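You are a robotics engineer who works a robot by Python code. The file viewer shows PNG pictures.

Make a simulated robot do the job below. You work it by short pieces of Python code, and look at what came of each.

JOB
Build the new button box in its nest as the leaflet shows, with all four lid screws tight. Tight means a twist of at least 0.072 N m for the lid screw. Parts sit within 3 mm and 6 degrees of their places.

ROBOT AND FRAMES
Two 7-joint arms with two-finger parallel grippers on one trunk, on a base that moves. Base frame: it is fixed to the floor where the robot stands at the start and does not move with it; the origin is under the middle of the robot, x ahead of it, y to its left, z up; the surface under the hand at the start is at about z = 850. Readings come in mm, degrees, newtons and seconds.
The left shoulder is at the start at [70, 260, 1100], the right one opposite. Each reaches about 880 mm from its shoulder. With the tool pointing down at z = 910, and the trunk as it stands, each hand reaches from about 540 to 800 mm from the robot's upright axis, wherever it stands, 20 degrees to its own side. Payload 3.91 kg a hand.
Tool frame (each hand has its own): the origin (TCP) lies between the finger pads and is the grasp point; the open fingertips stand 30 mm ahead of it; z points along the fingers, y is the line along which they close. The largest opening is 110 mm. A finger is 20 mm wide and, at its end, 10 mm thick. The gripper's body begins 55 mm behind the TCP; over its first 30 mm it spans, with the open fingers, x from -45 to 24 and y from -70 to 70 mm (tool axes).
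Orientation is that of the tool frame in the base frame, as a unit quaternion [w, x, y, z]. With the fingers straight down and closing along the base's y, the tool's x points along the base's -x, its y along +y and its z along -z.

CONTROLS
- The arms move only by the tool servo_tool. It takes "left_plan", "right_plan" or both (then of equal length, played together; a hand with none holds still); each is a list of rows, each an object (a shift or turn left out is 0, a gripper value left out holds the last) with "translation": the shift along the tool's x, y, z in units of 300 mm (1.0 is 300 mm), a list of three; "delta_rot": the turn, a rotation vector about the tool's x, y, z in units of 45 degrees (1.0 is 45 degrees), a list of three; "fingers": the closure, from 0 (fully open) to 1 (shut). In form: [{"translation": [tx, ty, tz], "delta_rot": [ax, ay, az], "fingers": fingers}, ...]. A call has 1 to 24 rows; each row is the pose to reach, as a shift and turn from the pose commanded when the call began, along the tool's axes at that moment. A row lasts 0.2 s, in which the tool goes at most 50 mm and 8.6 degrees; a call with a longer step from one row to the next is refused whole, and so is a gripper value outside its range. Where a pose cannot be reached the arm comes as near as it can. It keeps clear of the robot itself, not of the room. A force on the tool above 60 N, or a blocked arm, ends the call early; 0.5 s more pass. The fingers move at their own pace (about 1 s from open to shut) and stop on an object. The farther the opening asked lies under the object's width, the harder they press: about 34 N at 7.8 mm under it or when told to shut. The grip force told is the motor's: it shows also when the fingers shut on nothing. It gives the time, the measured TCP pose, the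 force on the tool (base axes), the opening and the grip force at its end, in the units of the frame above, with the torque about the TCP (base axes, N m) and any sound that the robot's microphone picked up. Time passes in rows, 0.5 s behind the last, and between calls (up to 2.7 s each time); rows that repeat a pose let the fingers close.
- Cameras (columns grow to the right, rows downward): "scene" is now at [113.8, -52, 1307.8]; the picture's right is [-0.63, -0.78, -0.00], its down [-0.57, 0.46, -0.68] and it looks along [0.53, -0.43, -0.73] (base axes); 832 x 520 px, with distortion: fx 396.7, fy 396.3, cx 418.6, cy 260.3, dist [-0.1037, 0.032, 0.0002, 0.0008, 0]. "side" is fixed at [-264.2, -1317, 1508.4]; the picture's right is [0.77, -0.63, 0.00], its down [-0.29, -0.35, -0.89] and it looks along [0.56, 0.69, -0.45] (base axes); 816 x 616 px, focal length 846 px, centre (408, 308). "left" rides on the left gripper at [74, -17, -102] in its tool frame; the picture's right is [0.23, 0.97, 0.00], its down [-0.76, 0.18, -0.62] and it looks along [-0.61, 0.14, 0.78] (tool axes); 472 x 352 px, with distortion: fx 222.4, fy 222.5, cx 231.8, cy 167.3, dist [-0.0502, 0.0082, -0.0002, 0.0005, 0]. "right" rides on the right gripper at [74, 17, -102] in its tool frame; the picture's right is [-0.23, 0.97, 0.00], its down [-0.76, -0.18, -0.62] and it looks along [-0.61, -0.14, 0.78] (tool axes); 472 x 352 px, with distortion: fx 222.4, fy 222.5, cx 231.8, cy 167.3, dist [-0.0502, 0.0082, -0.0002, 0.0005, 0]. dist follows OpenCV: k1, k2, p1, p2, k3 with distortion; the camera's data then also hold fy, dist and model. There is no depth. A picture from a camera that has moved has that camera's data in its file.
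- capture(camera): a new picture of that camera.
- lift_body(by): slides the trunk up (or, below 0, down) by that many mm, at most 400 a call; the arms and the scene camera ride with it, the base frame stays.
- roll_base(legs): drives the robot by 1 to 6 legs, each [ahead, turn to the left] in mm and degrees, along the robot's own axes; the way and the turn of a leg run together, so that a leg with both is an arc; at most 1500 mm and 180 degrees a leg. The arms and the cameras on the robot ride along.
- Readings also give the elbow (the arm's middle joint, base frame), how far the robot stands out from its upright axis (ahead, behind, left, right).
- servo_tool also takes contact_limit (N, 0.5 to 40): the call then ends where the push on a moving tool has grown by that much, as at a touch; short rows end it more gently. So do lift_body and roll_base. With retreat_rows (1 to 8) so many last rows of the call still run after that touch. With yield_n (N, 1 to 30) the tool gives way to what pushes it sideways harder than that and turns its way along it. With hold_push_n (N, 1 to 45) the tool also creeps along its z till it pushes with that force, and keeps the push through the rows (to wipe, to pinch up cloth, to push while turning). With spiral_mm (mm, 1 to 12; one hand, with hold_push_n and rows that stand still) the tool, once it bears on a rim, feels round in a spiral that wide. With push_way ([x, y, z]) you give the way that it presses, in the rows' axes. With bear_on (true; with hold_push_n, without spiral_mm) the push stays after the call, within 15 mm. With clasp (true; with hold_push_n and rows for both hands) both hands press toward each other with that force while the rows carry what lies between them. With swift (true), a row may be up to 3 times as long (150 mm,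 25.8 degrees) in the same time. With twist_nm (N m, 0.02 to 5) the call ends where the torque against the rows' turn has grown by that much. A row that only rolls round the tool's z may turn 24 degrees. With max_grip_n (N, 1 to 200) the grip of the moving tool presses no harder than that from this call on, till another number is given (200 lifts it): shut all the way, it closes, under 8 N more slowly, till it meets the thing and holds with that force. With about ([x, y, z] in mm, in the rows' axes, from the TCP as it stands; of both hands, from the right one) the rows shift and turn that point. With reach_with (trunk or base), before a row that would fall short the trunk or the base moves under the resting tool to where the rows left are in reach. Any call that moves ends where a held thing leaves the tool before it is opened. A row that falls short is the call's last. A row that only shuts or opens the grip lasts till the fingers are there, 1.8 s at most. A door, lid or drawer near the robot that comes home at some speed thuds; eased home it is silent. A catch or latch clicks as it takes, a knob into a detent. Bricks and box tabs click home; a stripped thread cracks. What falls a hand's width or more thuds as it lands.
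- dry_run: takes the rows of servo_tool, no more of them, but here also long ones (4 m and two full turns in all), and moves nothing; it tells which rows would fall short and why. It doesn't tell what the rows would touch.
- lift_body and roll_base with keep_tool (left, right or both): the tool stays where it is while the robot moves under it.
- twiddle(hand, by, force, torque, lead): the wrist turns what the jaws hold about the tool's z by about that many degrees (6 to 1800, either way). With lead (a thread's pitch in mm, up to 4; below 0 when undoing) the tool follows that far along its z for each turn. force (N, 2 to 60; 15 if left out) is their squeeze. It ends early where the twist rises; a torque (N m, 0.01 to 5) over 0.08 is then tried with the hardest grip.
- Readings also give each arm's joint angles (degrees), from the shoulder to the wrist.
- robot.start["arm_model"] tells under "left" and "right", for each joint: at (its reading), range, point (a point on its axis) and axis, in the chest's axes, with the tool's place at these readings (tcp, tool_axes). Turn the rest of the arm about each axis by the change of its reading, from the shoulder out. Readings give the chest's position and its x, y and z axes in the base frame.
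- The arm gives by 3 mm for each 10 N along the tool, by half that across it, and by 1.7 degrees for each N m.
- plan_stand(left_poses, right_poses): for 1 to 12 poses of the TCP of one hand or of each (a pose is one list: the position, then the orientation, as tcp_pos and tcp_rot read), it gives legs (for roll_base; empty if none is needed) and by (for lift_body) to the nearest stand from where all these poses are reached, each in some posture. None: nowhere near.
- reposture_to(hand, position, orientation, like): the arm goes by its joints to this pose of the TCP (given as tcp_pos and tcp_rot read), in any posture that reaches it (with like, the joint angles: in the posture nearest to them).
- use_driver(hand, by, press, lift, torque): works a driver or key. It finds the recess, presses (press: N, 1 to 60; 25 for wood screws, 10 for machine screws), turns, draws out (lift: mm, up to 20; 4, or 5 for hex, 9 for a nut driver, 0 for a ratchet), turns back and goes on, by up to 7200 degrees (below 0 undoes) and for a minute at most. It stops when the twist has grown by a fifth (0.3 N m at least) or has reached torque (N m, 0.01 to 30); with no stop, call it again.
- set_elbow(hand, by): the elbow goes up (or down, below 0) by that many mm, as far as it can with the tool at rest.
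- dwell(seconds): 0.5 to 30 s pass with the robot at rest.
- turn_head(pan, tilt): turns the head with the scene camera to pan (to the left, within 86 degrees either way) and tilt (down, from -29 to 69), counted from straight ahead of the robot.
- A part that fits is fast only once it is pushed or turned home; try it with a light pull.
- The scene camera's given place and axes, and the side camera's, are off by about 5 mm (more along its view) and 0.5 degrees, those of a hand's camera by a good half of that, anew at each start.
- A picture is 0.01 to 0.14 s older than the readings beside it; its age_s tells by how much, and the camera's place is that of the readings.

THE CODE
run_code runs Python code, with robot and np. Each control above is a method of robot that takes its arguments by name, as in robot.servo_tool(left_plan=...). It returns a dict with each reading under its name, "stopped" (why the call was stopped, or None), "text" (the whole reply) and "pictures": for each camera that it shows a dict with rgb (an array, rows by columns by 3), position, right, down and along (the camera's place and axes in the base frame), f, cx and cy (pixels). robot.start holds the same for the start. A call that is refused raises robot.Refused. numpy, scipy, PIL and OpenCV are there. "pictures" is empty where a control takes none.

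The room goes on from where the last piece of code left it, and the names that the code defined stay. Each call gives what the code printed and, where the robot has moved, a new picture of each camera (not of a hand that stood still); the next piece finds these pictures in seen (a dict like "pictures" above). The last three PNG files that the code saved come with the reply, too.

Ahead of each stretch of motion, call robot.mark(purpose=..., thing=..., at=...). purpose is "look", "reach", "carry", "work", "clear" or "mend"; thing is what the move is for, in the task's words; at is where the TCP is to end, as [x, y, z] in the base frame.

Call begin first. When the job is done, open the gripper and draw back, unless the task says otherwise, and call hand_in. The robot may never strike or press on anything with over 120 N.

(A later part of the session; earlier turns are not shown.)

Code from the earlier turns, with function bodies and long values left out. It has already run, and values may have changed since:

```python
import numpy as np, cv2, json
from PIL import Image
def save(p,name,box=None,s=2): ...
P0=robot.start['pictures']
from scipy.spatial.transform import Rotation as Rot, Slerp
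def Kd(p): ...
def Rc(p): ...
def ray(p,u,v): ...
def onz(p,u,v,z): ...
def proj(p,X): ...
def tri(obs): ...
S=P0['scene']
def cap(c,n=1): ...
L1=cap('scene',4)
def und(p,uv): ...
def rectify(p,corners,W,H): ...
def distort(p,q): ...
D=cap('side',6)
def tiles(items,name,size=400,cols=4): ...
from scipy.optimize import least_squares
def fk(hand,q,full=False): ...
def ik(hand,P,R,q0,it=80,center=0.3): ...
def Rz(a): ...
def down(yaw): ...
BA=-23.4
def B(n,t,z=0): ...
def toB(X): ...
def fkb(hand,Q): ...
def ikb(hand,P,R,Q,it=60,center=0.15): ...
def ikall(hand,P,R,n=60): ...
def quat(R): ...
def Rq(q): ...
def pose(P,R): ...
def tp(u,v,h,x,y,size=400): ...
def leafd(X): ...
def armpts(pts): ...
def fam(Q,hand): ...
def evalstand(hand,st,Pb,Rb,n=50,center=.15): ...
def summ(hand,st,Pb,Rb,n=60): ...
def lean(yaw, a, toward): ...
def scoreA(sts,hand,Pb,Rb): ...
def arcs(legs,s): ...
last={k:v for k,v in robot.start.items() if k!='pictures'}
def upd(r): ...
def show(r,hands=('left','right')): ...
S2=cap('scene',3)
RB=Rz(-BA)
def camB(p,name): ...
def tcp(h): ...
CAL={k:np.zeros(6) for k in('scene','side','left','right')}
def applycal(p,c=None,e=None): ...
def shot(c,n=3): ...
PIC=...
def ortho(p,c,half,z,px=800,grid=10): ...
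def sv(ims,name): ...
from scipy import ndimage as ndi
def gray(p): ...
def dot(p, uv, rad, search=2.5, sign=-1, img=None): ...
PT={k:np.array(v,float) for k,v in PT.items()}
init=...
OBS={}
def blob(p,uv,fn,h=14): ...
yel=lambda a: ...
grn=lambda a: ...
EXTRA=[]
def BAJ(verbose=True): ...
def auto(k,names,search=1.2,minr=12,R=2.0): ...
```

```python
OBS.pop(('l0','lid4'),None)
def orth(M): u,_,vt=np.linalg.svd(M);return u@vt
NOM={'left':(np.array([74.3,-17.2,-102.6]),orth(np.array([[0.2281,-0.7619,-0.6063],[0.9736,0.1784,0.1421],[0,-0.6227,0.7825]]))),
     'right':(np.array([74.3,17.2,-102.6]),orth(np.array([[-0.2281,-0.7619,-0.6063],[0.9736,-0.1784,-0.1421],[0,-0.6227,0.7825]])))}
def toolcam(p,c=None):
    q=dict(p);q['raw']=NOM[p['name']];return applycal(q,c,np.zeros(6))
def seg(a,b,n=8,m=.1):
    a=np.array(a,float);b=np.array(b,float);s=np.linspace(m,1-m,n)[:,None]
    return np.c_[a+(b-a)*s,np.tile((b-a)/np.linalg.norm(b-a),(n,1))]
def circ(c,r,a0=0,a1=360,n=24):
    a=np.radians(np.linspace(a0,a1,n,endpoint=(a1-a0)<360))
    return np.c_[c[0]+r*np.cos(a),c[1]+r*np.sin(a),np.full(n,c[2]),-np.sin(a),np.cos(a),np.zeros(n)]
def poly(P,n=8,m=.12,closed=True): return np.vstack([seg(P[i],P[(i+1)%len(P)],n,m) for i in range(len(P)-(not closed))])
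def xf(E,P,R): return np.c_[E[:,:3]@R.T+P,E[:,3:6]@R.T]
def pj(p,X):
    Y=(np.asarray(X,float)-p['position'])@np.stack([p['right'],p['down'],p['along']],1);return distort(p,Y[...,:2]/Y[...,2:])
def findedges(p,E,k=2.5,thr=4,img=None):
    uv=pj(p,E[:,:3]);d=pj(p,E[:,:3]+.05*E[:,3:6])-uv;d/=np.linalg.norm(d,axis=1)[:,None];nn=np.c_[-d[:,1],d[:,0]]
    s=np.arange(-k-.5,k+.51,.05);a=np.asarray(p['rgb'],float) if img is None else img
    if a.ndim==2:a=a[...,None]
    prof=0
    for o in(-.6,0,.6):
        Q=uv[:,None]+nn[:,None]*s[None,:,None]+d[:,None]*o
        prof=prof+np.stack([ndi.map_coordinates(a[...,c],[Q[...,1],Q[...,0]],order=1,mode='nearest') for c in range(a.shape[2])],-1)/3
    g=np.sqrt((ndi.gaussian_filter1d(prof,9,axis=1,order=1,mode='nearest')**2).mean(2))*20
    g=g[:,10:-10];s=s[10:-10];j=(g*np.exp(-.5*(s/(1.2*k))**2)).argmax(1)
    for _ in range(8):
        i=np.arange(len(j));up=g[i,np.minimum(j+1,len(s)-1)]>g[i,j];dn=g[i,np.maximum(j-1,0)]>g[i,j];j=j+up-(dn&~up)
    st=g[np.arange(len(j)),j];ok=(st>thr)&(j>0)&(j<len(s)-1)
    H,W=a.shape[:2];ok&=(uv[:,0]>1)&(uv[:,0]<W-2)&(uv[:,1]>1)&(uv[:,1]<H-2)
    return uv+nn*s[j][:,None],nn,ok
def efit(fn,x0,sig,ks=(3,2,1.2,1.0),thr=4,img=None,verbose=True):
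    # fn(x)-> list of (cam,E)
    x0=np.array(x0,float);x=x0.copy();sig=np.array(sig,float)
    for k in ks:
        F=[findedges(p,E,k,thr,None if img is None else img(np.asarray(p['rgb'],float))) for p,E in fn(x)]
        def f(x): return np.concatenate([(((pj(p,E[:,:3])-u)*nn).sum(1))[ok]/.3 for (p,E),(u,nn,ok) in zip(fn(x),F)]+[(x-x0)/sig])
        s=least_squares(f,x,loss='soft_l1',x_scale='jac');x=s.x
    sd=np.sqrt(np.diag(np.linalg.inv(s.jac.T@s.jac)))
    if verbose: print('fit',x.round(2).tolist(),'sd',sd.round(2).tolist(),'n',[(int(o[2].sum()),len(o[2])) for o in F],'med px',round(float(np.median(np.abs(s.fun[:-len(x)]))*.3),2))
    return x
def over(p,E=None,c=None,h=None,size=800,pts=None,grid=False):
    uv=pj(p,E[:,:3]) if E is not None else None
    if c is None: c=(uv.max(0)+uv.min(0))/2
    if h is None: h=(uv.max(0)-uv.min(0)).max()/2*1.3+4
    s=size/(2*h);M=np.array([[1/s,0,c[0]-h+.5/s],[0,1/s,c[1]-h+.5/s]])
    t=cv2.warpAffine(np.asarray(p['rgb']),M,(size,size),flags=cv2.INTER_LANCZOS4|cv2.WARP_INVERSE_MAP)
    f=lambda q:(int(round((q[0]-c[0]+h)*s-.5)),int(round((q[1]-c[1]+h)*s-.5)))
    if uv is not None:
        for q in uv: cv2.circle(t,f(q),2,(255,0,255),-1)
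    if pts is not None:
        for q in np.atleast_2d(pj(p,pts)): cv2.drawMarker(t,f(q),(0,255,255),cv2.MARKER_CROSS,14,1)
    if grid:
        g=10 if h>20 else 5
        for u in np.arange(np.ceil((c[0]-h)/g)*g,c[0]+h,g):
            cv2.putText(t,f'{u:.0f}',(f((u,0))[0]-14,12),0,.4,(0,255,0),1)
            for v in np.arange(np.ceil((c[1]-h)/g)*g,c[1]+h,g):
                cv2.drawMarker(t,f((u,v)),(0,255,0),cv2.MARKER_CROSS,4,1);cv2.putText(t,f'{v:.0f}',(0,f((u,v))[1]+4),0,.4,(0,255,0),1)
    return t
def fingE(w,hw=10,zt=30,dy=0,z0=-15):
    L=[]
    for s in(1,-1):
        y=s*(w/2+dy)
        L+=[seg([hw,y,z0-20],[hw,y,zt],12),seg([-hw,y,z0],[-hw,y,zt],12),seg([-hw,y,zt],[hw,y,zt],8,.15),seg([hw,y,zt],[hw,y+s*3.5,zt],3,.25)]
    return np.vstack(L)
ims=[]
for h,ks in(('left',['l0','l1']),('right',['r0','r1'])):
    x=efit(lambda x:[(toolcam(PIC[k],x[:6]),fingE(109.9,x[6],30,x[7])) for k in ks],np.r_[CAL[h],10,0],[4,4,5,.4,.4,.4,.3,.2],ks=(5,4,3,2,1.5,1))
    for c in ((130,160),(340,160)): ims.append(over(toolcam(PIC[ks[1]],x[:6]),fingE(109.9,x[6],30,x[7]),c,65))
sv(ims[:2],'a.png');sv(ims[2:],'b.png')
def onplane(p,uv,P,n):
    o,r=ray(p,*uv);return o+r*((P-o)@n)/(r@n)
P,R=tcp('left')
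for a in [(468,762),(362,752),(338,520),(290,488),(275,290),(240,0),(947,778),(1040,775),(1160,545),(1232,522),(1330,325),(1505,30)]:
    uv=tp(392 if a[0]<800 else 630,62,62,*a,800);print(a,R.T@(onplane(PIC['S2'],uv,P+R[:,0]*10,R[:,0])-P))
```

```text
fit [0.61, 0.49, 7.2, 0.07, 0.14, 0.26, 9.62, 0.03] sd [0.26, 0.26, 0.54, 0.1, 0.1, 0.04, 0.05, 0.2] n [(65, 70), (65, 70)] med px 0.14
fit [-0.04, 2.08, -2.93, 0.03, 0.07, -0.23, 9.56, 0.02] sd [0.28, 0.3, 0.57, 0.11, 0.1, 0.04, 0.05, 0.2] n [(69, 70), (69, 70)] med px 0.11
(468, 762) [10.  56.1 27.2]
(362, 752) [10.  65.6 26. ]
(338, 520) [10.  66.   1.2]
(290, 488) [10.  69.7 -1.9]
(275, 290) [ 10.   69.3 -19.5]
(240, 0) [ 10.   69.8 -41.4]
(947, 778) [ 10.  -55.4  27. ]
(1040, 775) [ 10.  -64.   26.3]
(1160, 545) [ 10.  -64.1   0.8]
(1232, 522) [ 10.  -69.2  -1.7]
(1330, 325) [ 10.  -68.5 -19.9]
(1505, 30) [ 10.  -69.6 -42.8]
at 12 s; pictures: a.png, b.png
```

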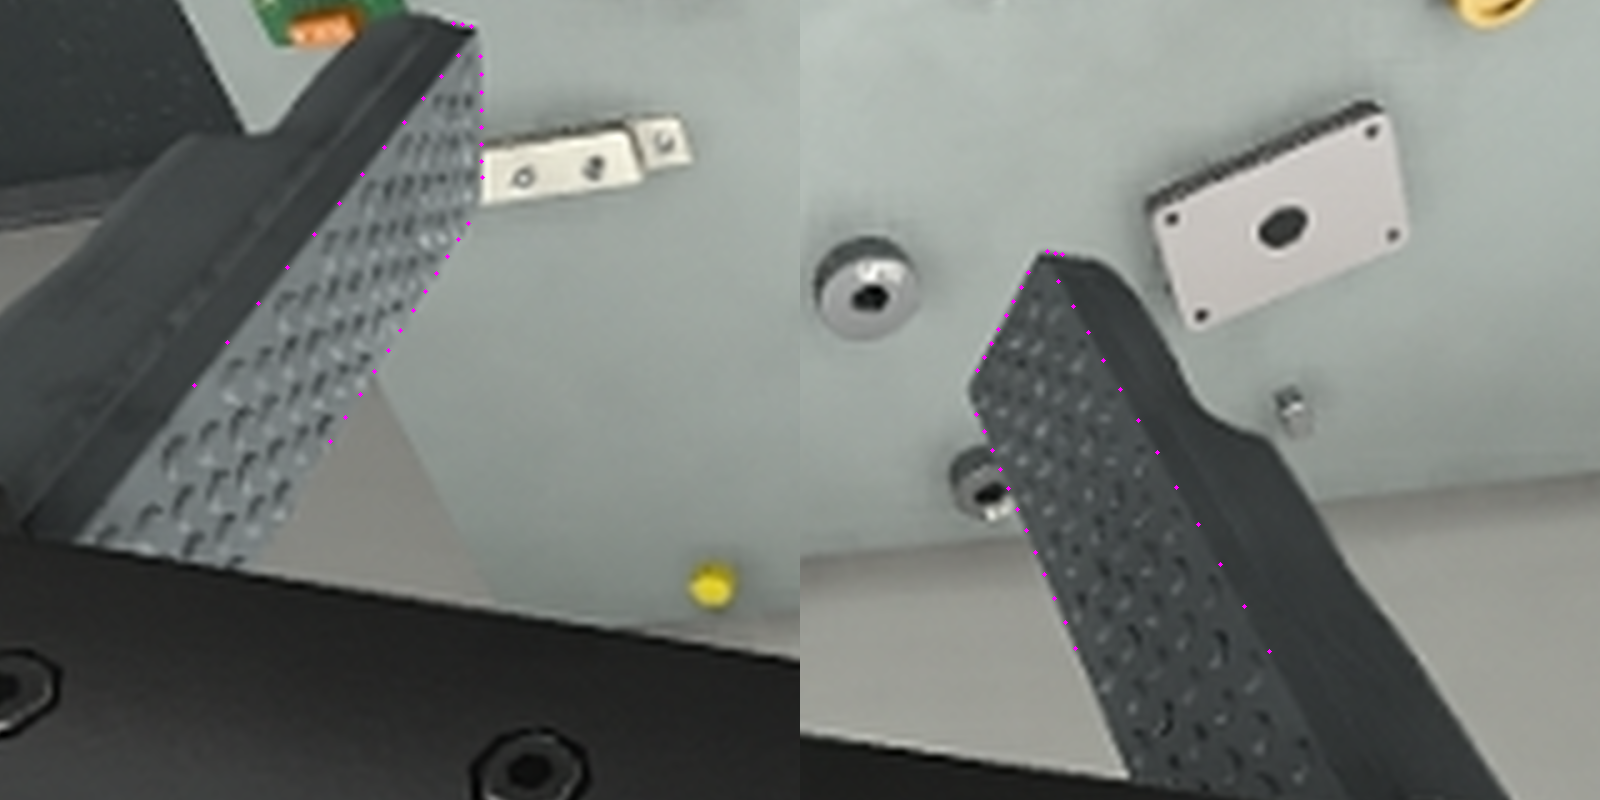

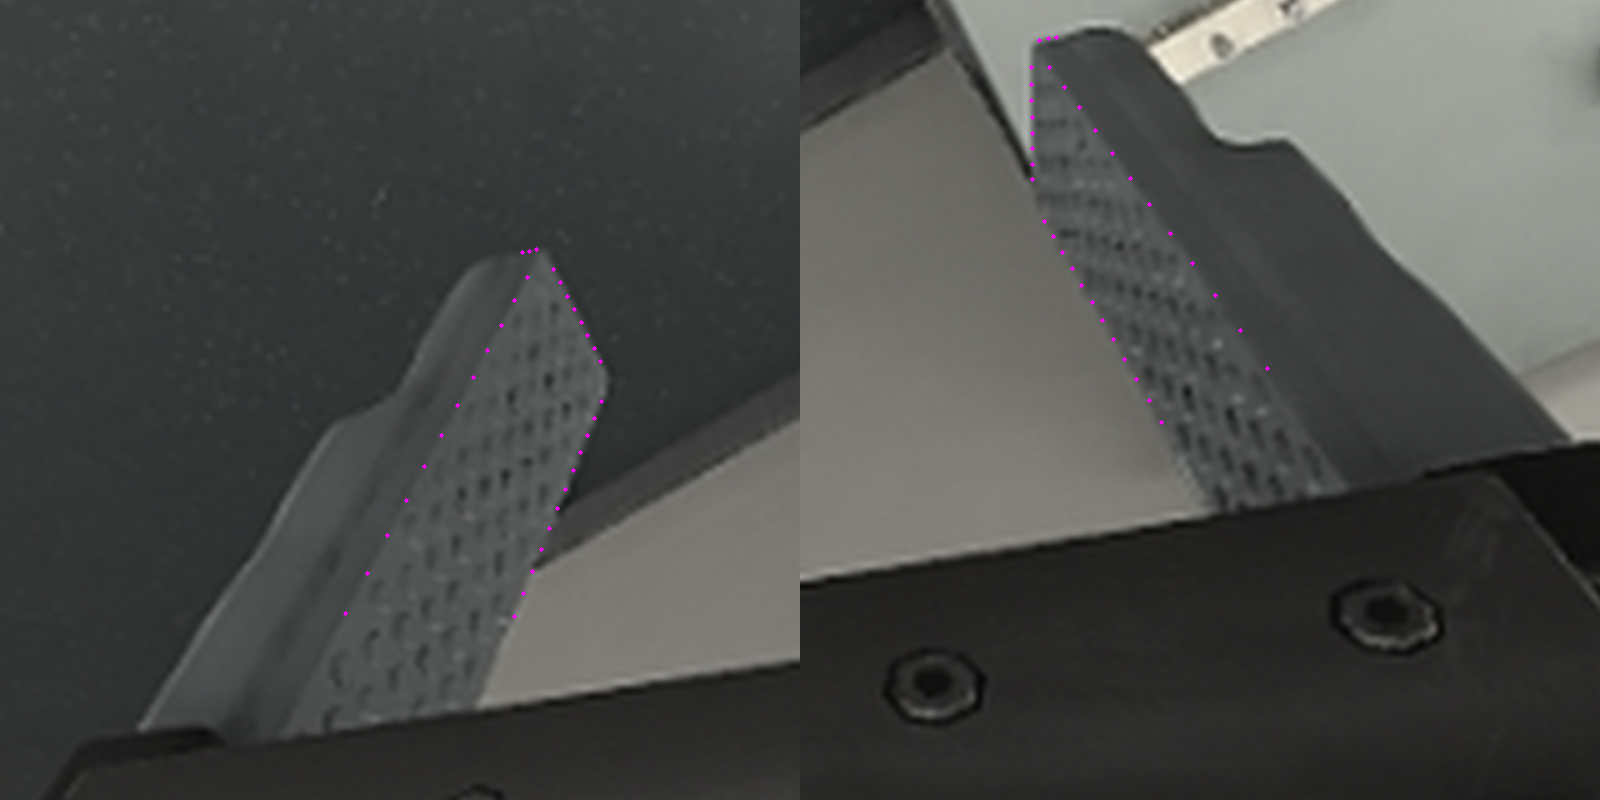

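```python
FC={'left':np.array([0.61,0.49,7.2,0.07,0.14,0.26]),'right':np.array([-0.04,2.08,-2.93,0.03,0.07,-0.23])}
EXTRA.clear()
def addfing(p,w,c0):
    E=fingE(w,9.6);u,nn,ok=findedges(toolcam(p,c0),E,1.0);h=p['name']
    EXTRA.append(lambda c,X:((pj(toolcam(p,c[h]),E[:,:3])-u)*nn).sum(1)[ok]/.4)
addfing(PIC['l1'],109.9,FC['left']);addfing(PIC['r0'],109.9,FC['right'])
CAL.update(FC)
auto('r1',['bFR','nFR'],2.0)
BAJ()
sv([ortho(PIC['S2'],(402,-211),60,862),ortho(PIC['l1'],(402,-211),60,862)],'a.png')
sv([ortho(PIC['S2'],(402,-211),60,PT['bFL'][2]),ortho(PIC['l1'],(402,-211),60,PT['bFL'][2])],'b.png')
sv([ortho(PIC[k],(343,-330),35,869,530) for k in('S2','l1','D')],'c.png')
```

```text
miss r1 nFR [ 1.5 -1.2] 16
scene [1.35, -0.53, 13.37, -0.28, 0.36, -0.01] [1.25, 1.63, 0.83, 0.15, 0.12, 0.08]
side [1.29, 5.43, 1.57, -0.14, -0.08, 0.06] [2.6, 2.63, 3.1, 0.13, 0.13, 0.17]
left [0.55, 0.11, 7.3, -0.09, 0.17, 0.24] [0.25, 0.23, 0.12, 0.09, 0.09, 0.05]
right [0.12, 2.18, -2.76, 0.08, 0.01, -0.2] [0.25, 0.3, 0.13, 0.11, 0.09, 0.05]
D [0.02, 0.07, 0.01, -0.0, -0.0, 0.0] maxres (0.36, 'lid3')
L1 [-0.08, 0.15, -0.05, -0.05, -0.03, 0.0] maxres (0.58, 'lid1')
S0 [0.12, 0.09, -0.05, -0.0, 0.01, 0.0] maxres (0.65, 'lid4')
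S2 [-0.02, -0.26, 0.15, 0.04, 0.03, -0.01] maxres (0.29, 'bNL')
l0 [0.04, -0.15, -0.27, 0.02, -0.02, 0.02] maxres (0.17, 'nFL')
l1 [0.48, 0.24, -0.01, -0.07, 0.07, 0.06] maxres (0.25, 'lid4')
r0 [0.01, 0.11, 0.05, -0.02, -0.03, 0.04] maxres (0.16, 'bFR')
r1 [-0.1, -0.11, 0.03, 0.02, -0.03, -0.04] maxres (0.09, 'bFR')
bFL [ 449.2 -180.2  906.2] [0.8 0.6 1.1]
bFR [ 449.3 -242.8  906. ] [0.8 0.6 1.1]
bNL [ 356.6 -180.3  906.2] [0.7 0.6 1.1]
bNR [ 356.5 -242.9  906.1] [0.7 0.6 1.1]
cap [ 799.2 -487.6  854.8] [1.6 1.2 1.7]
green [540.1 310.4 871.1] [1.4 1.7 1.7]
lid1 [644.1 138.4 865.9] [1.4 1.1 1.4]
lid2 [679.2  52.5 865.3] [1.4 1.  1.4]
lid3 [621.7  29.6 864.9] [1.2 0.9 1.3]
lid4 [586.9 116.1 865.5] [1.2 1.  1.3]
nFL [ 468.9 -155.4  855.5] [0.9 0.6 1.2]
nFR [ 468.6 -267.8  855.5] [0.8 0.6 1.2]
nNL [ 336.5 -155.6  855.8] [0.7 0.6 1.2]
nNR [ 336.6 -267.8  855.3] [0.7 0.6 1.2]
at 12 s; pictures: a.png, b.png, c.png
```

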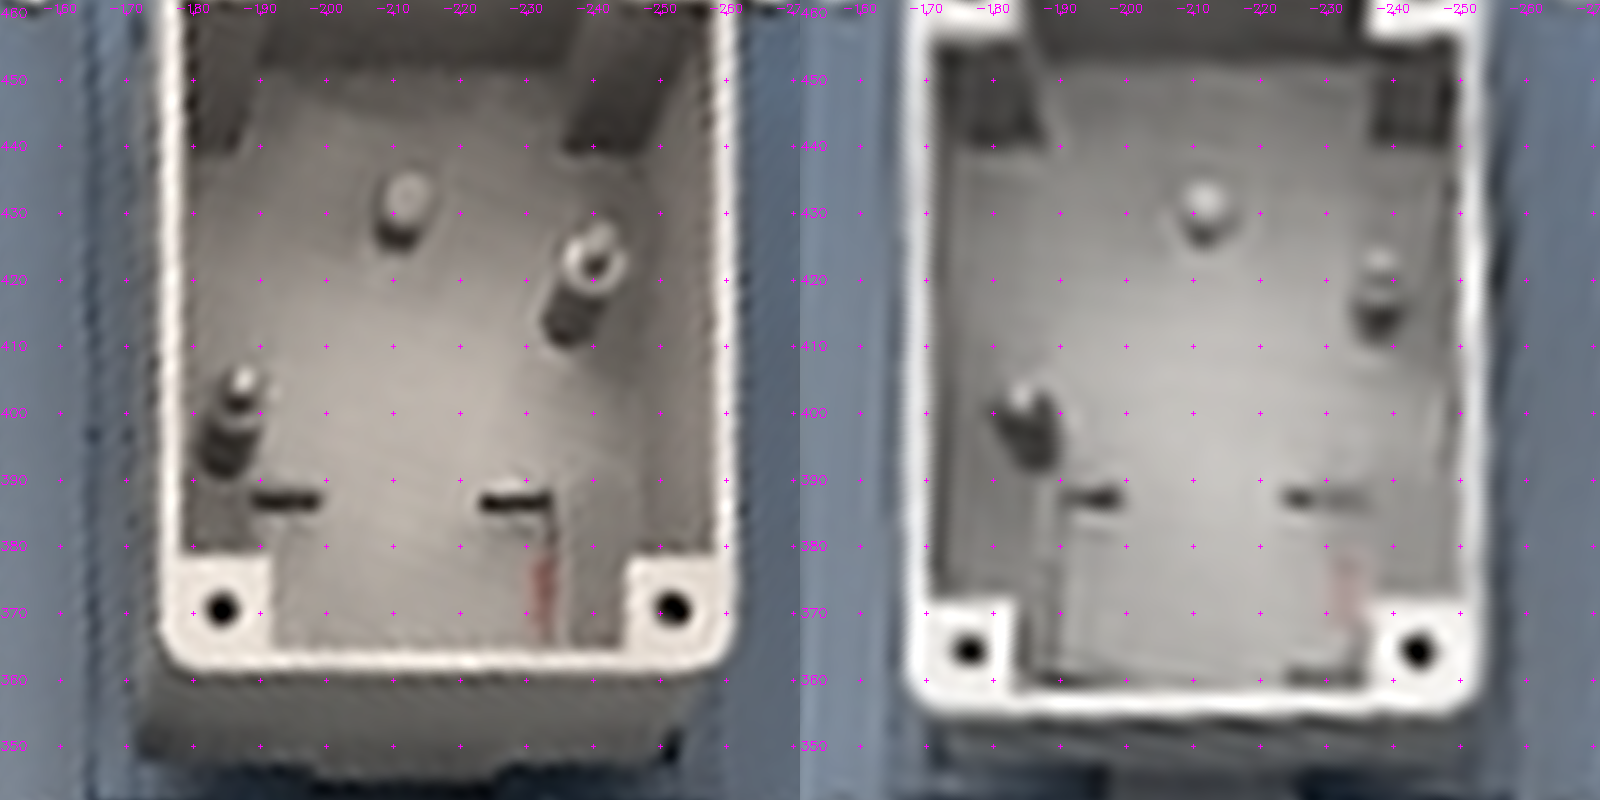

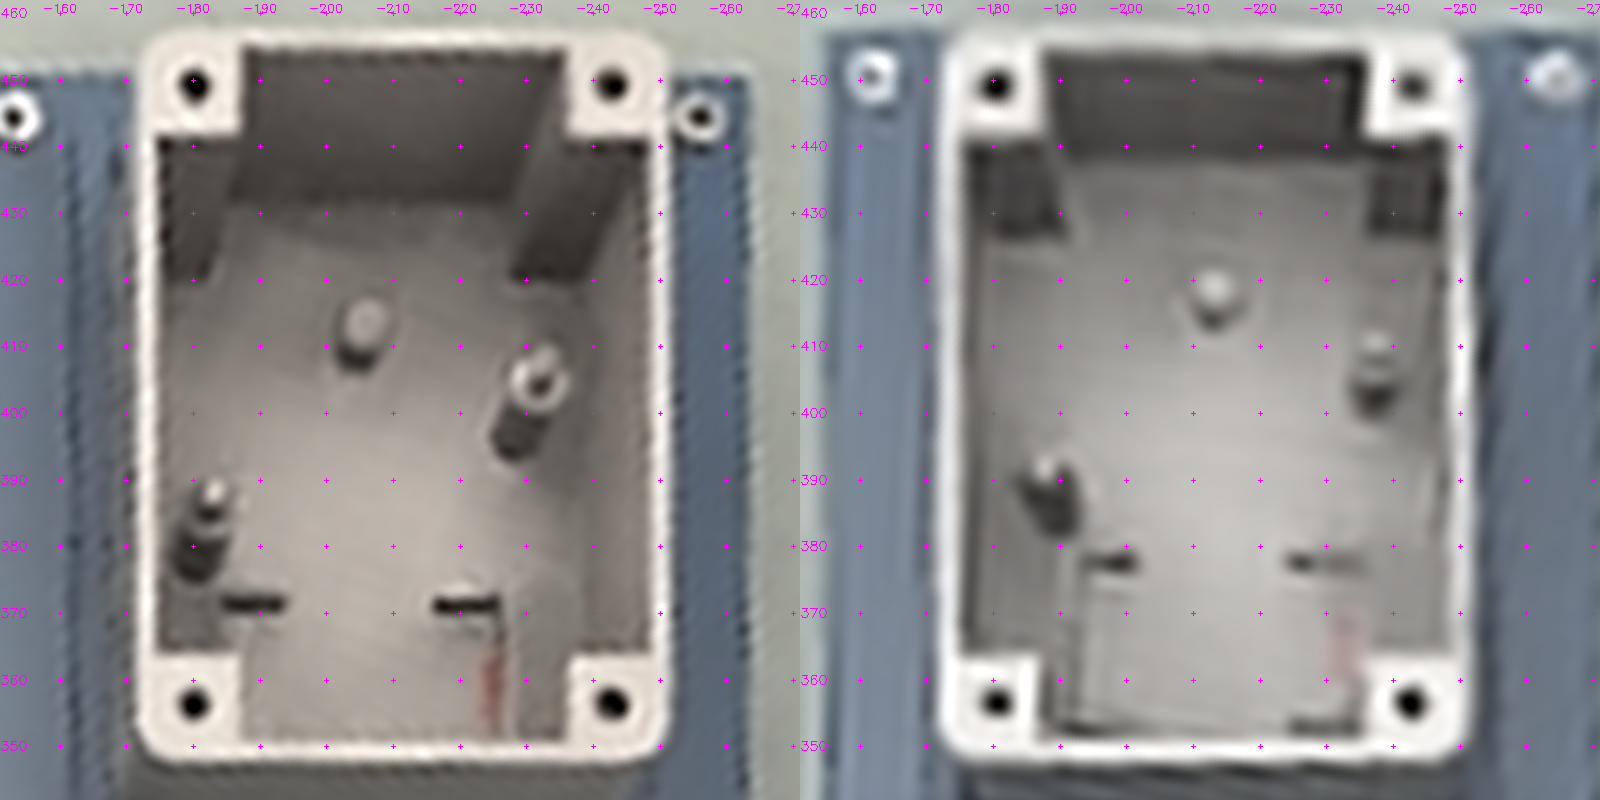

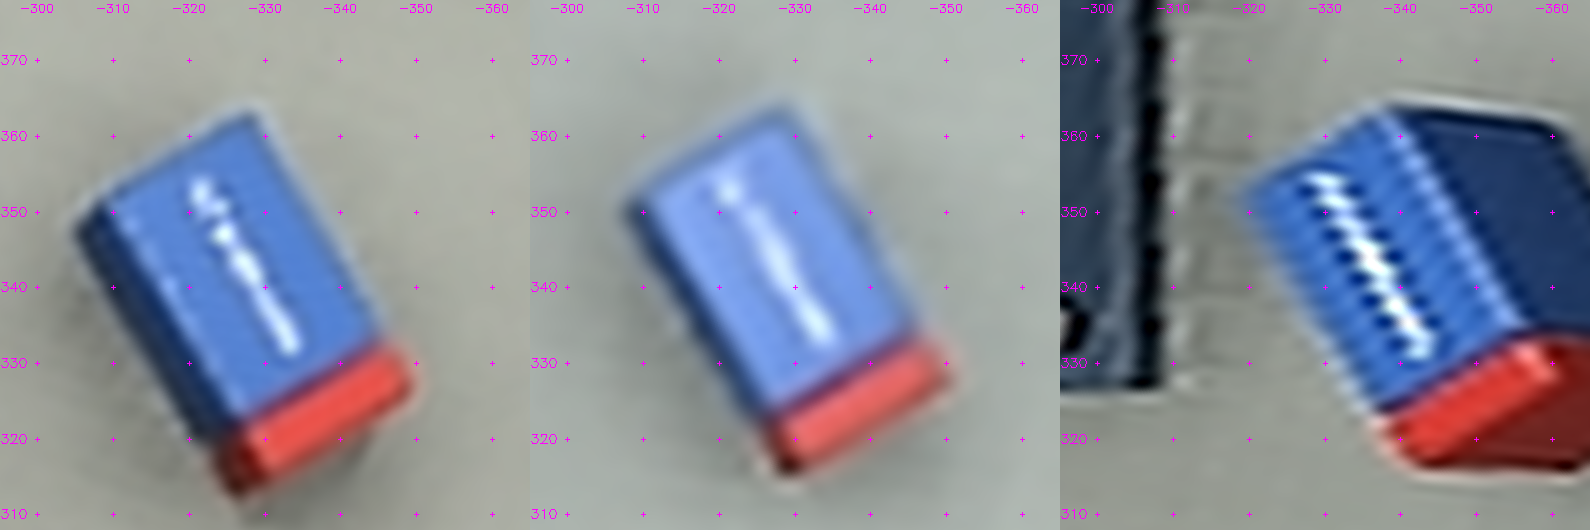

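```python
ZT=849.7
print('wall',onz(PIC['S2'],612,207,0),onz(PIC['S2'],760,154,0))
def W(P): return [float(round(v,1)) for v in B(*P)]
def mark(purpose,thing,P): robot.mark(purpose=purpose,thing=thing,at=W(P))
def dense(P0,R0,wps,blend=25):
    Ps=[np.array(P0,float)];Rs=[R0]
    for w in wps:
        Ps.append(np.array(w[0],float));Rs.append(Rs[-1] if len(w)<2 or w[1] is None else w[1])
    L=[max(np.linalg.norm(Ps[i+1]-Ps[i]),np.degrees(Rot.from_matrix(Rs[i+1]@Rs[i].T).magnitude())*50/8.6,1e-3) for i in range(len(Ps)-1)]
    s=np.r_[0,np.cumsum(L)];u=np.linspace(0,s[-1],600)
    P=np.stack([np.interp(u,s,[p[k] for p in Ps]) for k in range(3)],1)
    for i in range(1,len(Ps)-1):
        b=min(blend,L[i-1]/2,L[i]/2);m=np.abs(u-s[i])<b
        A=Ps[i]+(Ps[i-1]-Ps[i])*b/L[i-1];C=Ps[i]+(Ps[i+1]-Ps[i])*b/L[i];t=((u[m]-s[i]+b)/(2*b))[:,None]
        P[m]=(1-t)**2*A+2*t*(1-t)*Ps[i]+t*t*C
    return u,P,Slerp(s,Rot.from_matrix(np.array(Rs)))
def ease(n):
    v=np.ones(n)
    if n>=4: v[0]=v[-1]=.5
    if n>=8: v[1]=v[-2]=.85;v[-1]=.4
    return np.cumsum(v)/v.sum()
def nrows(L,step):
    n=1
    while np.diff(np.r_[0,ease(n)]).max()*L>step:n+=1
    return n
def path(h,wps,step=45,n=None,blend=25,start=None):
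    P0,R0=start or tcp(h);u,P,sl=dense(P0,R0,wps,blend);n=max(n or 1,nrows(u[-1],step));s=np.minimum(ease(n)*u[-1],u[-1])
    return [(np.array([np.interp(x,u,P[:,k]) for k in range(3)]),sl([x])[0].as_matrix()) for x in s]
def rows(poses,start,w=None,wfrom=0):
    P0,R0=start;out=[]
    for i,(P,R) in enumerate(poses):
        d={'translation':(R0.T@(P-P0)/300).tolist(),'delta_rot':(np.degrees(Rot.from_matrix(R0.T@R).as_rotvec())/45).tolist()}
        if w is not None and i>=wfrom:d['fingers']=float(np.clip(1-w/110,0,1))
        out.append(d)
    return out
def chest(): return toB(last['chest position']),RB@orth(np.array(last['chest axes']).T)
def simulate(h,poses,q=None,center=.05):
    o,Rs=chest();Q=np.array([last[h+'_joint angles'] if q is None else q],float);out=[]
    for P,R in poses:
        Q,ok,m,pts=ikb(h,Rs.T@(P-o),Rs.T@R,Q,it=16,center=center)
        out.append((bool(ok[0]),round(float(m[0])),round(float(leafd(armpts(pts)@Rs.T+o).min())),round(Q[0,6])))
    print(h,'sim(ok,margin,leaf,j7)',out[::max(1,len(out)//6)],out[-1],'allok',all(o[0] for o in out),'minleaf',min(o[2] for o in out),Q[0].round());return Q[0]
def dry(h,wps,**k):
    ps=path(h,wps,**k);simulate(h,ps);print(len(ps),robot.dry_run(**{h+'_plan':rows(ps[::-1][::(len(ps)+23)//24][::-1],tcp(h))})['text'])
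def move(h,wps,w=None,wfrom=0,step=45,n=None,blend=25,quiet=False,**kw):
    st=tcp(h);ps=path(h,wps,step,n,blend)
    while ps:
        r=upd(robot.servo_tool(**{h+'_plan':rows(ps[:24],st,w,wfrom)},**kw))
        st=ps[:24][-1];ps=ps[24:];wfrom=0
        if r['stopped']:break
    if not quiet: show(r,(h,))
    return r
sv([ortho(PIC[k],(555,-238),25,858,400) for k in('S2','l1','r0','D')],'a.png')
sv([ortho(PIC[k],(765,128),25,863,400) for k in('S2','l1','L1','D')],'b.png')
dry('left',[((480,-60,1230),down(40)),((700,110,1030),down(109))],blend=120)
o,Rs=chest()
for q,m,e in ikall('right',Rs.T@(np.array([555,-238,1020])-o),Rs.T@down(180),200): print(q.round(),m,Rs@e+o)
```

```text
wall [  833.3 -1354.      0. ] [  839.5 -2342.8     0. ]
left sim(ok,margin,leaf,j7) [(True, 14, 304, -148), (True, 18, 304, -127), (True, 17, 300, -112), (True, 14, 288, -102), (True, 12, 267, -98), (True, 12, 240, -95), (True, 12, 216, -94)] (True, 12, 216, -94) allok True minleaf 216 [ 109.   49. -121.   96.  -72.   10.  -94.]
19 every row is in reach
[ 103.   -8. -113.   80.  -68.   16.  -23.] 15.459914435551926 [ 402.6 -407.7 1359.3]
at 12 s; pictures: scene, side, a.png, b.png
```

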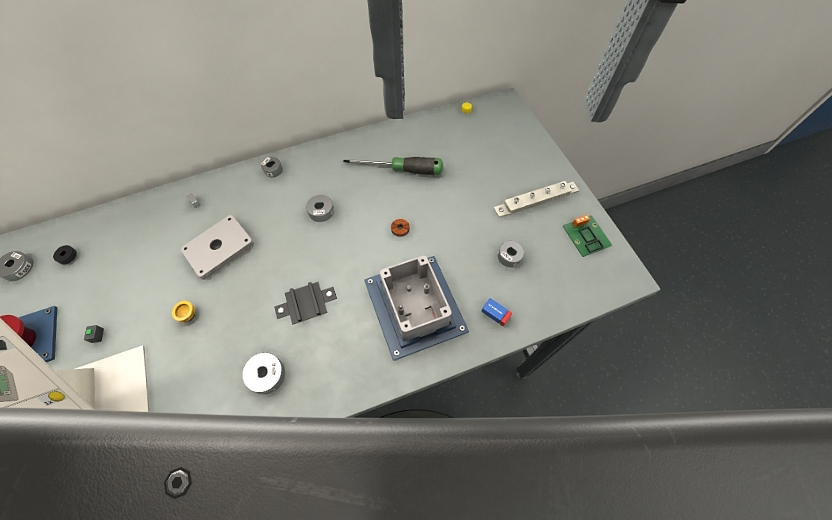

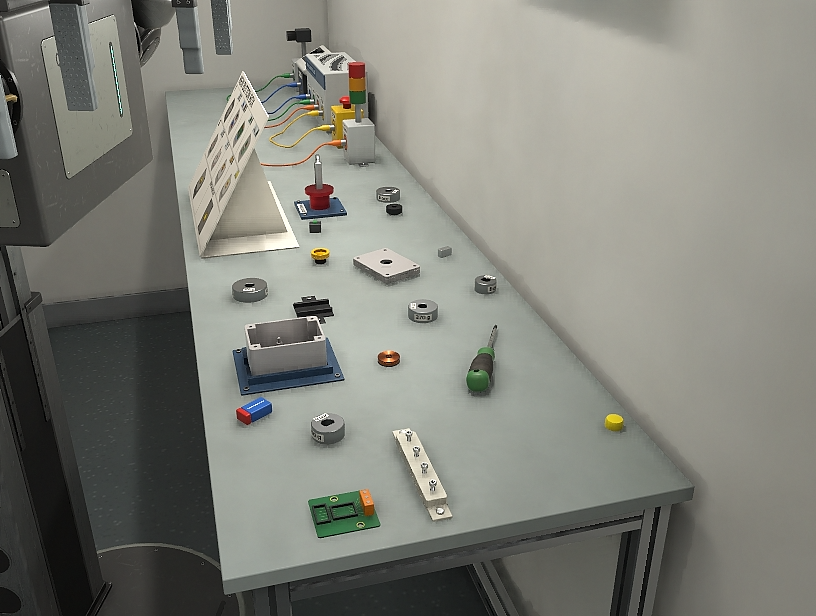

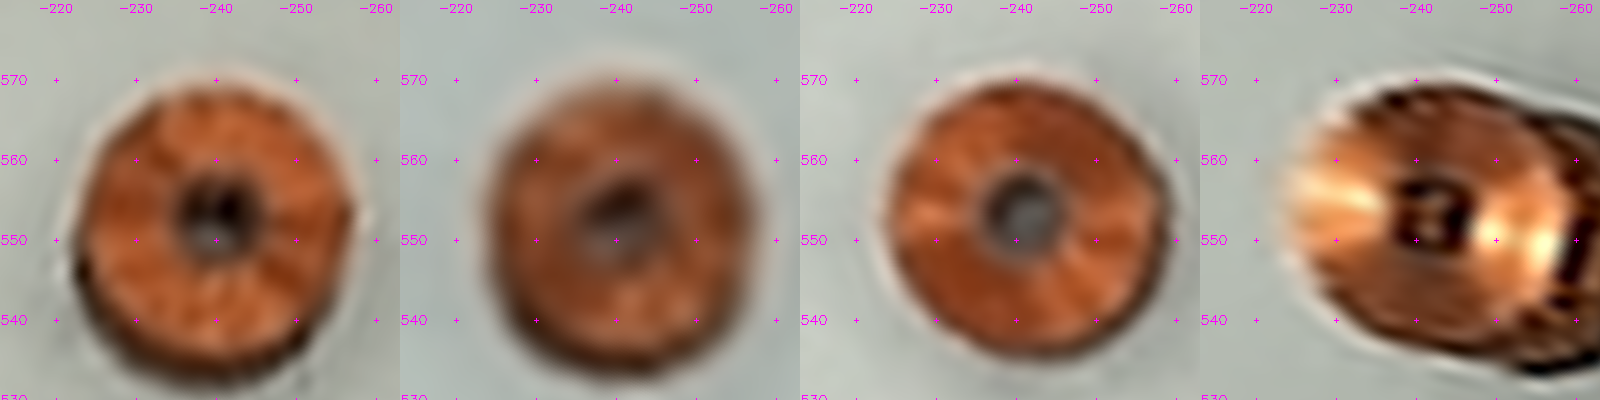

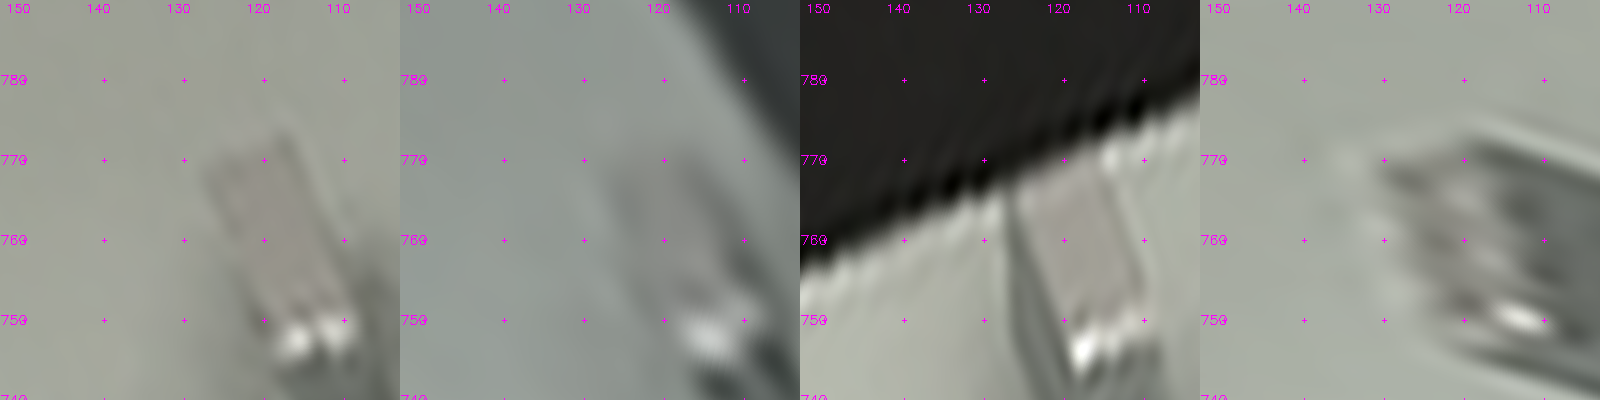

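```python
dry('left',[((560,-40,1180),down(20)),((740,110,960),down(26)),((759,117.5,884),down(20))],blend=100)
o,Rs=chest()
for q,m,e in ikall('left',Rs.T@(np.array([759,117.5,884])-o),Rs.T@down(20),200): print(q.round(),m,Rs@e+o)
dry('left',[((560,-40,1180),down(20)),((759,117.5,940),down(20)),((759,117.5,884),down(20))],blend=100)
```

```text
left sim(ok,margin,leaf,j7) [(True, 14, 304, -150), (True, 17, 304, -140), (True, 16, 291, -140), (True, 14, 265, -150), (True, 16, 227, -168), (False, 0, 215, -172)] (False, 0, 197, -172) allok False minleaf 197 [  99.   33. -147.   74.  -35.   22. -172.]
18 left hand would fall short: row 16, 17, 18 (row 16: joint 3, 7 at its end (1 is at the shoulder); short by 42.0 mm and 2.0 degrees; another posture of the arm reaches the last pose; with reach_with the robot looks for a place from which the rows are in reach)
[  85.   -4.  115.   66.   65.    5. -114.] 18.853078455496387 [ 574.9    5.1 1245.7]
[  81.   42. -104.   65.  -69.    2.  155.] 15.118376274293468 [ 580.8  245.6 1234. ]
[  32.   11.   15.   77.    3. -111.   20.] 4.366633548726483 [458.5 129.9 994. ]
[  36.    7.   30.   74.  -34. -112.   44.] 3.121406196312776 [ 466.7  107.6 1002.1]
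[  34.   16.   -1.   73.   38. -112.   -3.] 2.773928729834992 [ 470.3  150.1 1004. ]
left sim(ok,margin,leaf,j7) [(True, 14, 304, -150), (True, 17, 304, -140), (True, 16, 291, -140), (True, 14, 264, -152), (False, 17, 228, -172), (False, 0, 218, -172)] (False, 0, 197, -172) allok False minleaf 197 [  99.   33. -147.   74.  -35.   22. -172.]
18 left hand would fall short: row 14, 15, 16, 17, 18 (row 14: joint 3, 7 at its end (1 is at the shoulder); short by 5.0 mm and 0.0 degrees; another posture of the arm reaches the last pose; with reach_with the robot looks for a place from which the rows are in reach)
at 12 s; pictures: scene, side
```

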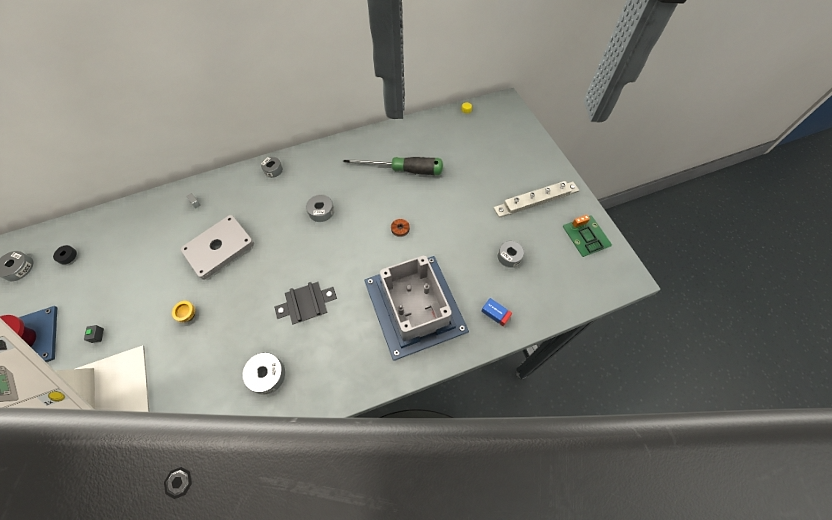

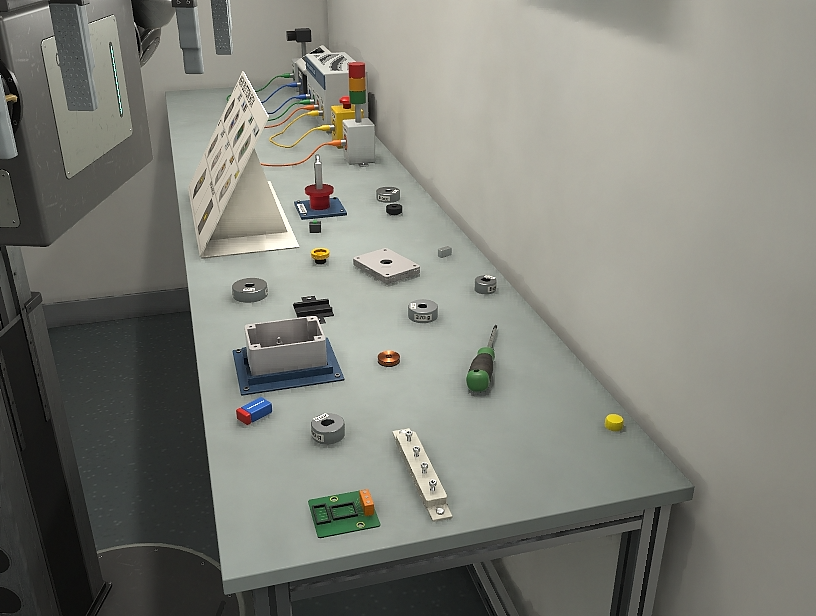

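```python
def jpath(h,P,R,seed):
    o,Rs=chest();Q,ok,m,_=ikb(h,Rs.T@(np.array(P)-o),Rs.T@R,np.array([seed],float));q1=Q[0];qa=np.array(last[h+'_joint angles'])
    print(h,ok,m,q1.round())
    QQ=qa+(q1-qa)*np.linspace(0,1,9)[:,None];p,r_,pts,_=fkb(h,QQ)
    for a,b,c in zip(p@Rs.T+o,pts@Rs.T+o,Rs@r_): print('  tcp',a.round(),'elbow',b[3].round(),'z',c[:,2].round(2).tolist())
    return q1
ql=jpath('left',(700,110,1000),down(12),[85,42,-104,65,-69,2,150])
qr=jpath('right',(545,-245,1000),down(180),[103,-8,-113,80,-68,16,-23])
```

```text
left [ True] [9.9] [ 101.   50. -114.   94.  -74.    6.  167.]
  tcp [ 336. -240. 1335.] elbow [ 414.    6. 1590.] z [0.0, 0.0, -1.0]
  tcp [ 402. -238. 1328.] elbow [ 458.   35. 1570.] z [-0.03, -0.09, -0.99]
  tcp [ 469. -226. 1310.] elbow [ 497.   68. 1543.] z [-0.04, -0.17, -0.98]
  tcp [ 535. -201. 1280.] elbow [ 529.  102. 1510.] z [-0.04, -0.22, -0.98]
  tcp [ 595. -163. 1237.] elbow [ 554.  138. 1474.] z [-0.02, -0.23, -0.97]
  tcp [ 645. -112. 1185.] elbow [ 570.  176. 1436.] z [0.0, -0.22, -0.98]
  tcp [ 681.  -49. 1125.] elbow [ 577.  215. 1398.] z [0.02, -0.17, -0.98]
  tcp [ 700.   26. 1062.] elbow [ 576.  254. 1361.] z [0.02, -0.1, -0.99]
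  tcp [ 700.  110. 1000.] elbow [ 565.  293. 1327.] z [-0.0, -0.0, -1.0]
right [ True] [17.] [ 101.   -6. -113.   83.  -67.   13.  -21.]
  tcp [ 199. -699. 1382.] elbow [ -10. -554. 1607.] z [0.0, 0.0, -1.0]
  tcp [ 137. -758. 1290.] elbow [ -93. -626. 1517.] z [0.2, 0.19, -0.96]
  tcp [ 143. -764. 1164.] elbow [-116. -681. 1399.] z [0.32, 0.38, -0.86]
  tcp [ 214. -715. 1051.] elbow [ -71. -713. 1285.] z [0.34, 0.57, -0.75]
  tcp [ 318. -621.  984.] elbow [  28. -719. 1207.] z [0.24, 0.71, -0.66]
  tcp [ 414. -502.  963.] elbow [ 154. -692. 1181.] z [0.07, 0.74, -0.67]
  tcp [ 478. -386.  969.] elbow [ 275. -630. 1208.] z [-0.1, 0.63, -0.77]
  tcp [ 515. -296.  982.] elbow [ 364. -536. 1272.] z [-0.14, 0.36, -0.92]
  tcp [ 545. -245. 1000.] elbow [ 403. -418. 1347.] z [0.0, 0.0, -1.0]
at 12 s; pictures: none, as the robot has not moved
```

```python
def repost(h,P,R,like):
    r=upd(robot.reposture_to(hand=h,position=W(P),orientation=quat(RB.T@R),like=[float(v) for v in like]));show(r,(h,));return r
mark('reach','relay',(715,112,975));repost('left',(715,112,975),down(5),[96,45,-112,88,-72,6,152])
mark('reach','coil',(548,-242,985));repost('right',(548,-242,985),down(180),qr)
PIC['r2']=shot('right');PIC['l2']=shot('left')
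for k in('l2','r2'):
    p=PIC[k];P,R=p['tcp'];print(k,R.T@(p['raw'][0]-P),np.degrees(Rot.from_matrix(R.T@p['raw'][1]@NOM[p['name']][1].T).as_rotvec()).round(2).tolist())
save(PIC['r2'],'a.png',s=3)
```

```text
t 18.4 stopped: None chest [24.3, -99.2, 1289.7]
  left [715.2 112.1 975.1] rpy [-0.11, -0.02, 4.98] F [-0.4 -0.5 -1. ] T [0.0, 0.01, 0.02] w 109.9 gf 0.1 q [97, 48, -114, 89, -72, 5, 156]
t 24.1 stopped: None chest [24.8, -98.7, 1290.2]
  right [ 548.7 -242.   984.6] rpy [-0.02, 0.11, 179.75] F [-1.   0.8  0.8] T [0.0, -0.01, -0.01] w 109.9 gf 0.0 q [98, -7, -113, 81, -68, 12, -23]
l2 [  73.9  -16.4 -102.1] [-0.09, -0.19, 0.05]
r2 [  72.3   16.8 -104.1] [-0.07, -0.14, -0.11]
at 24 s; pictures: scene, right, left, side, a.png
```

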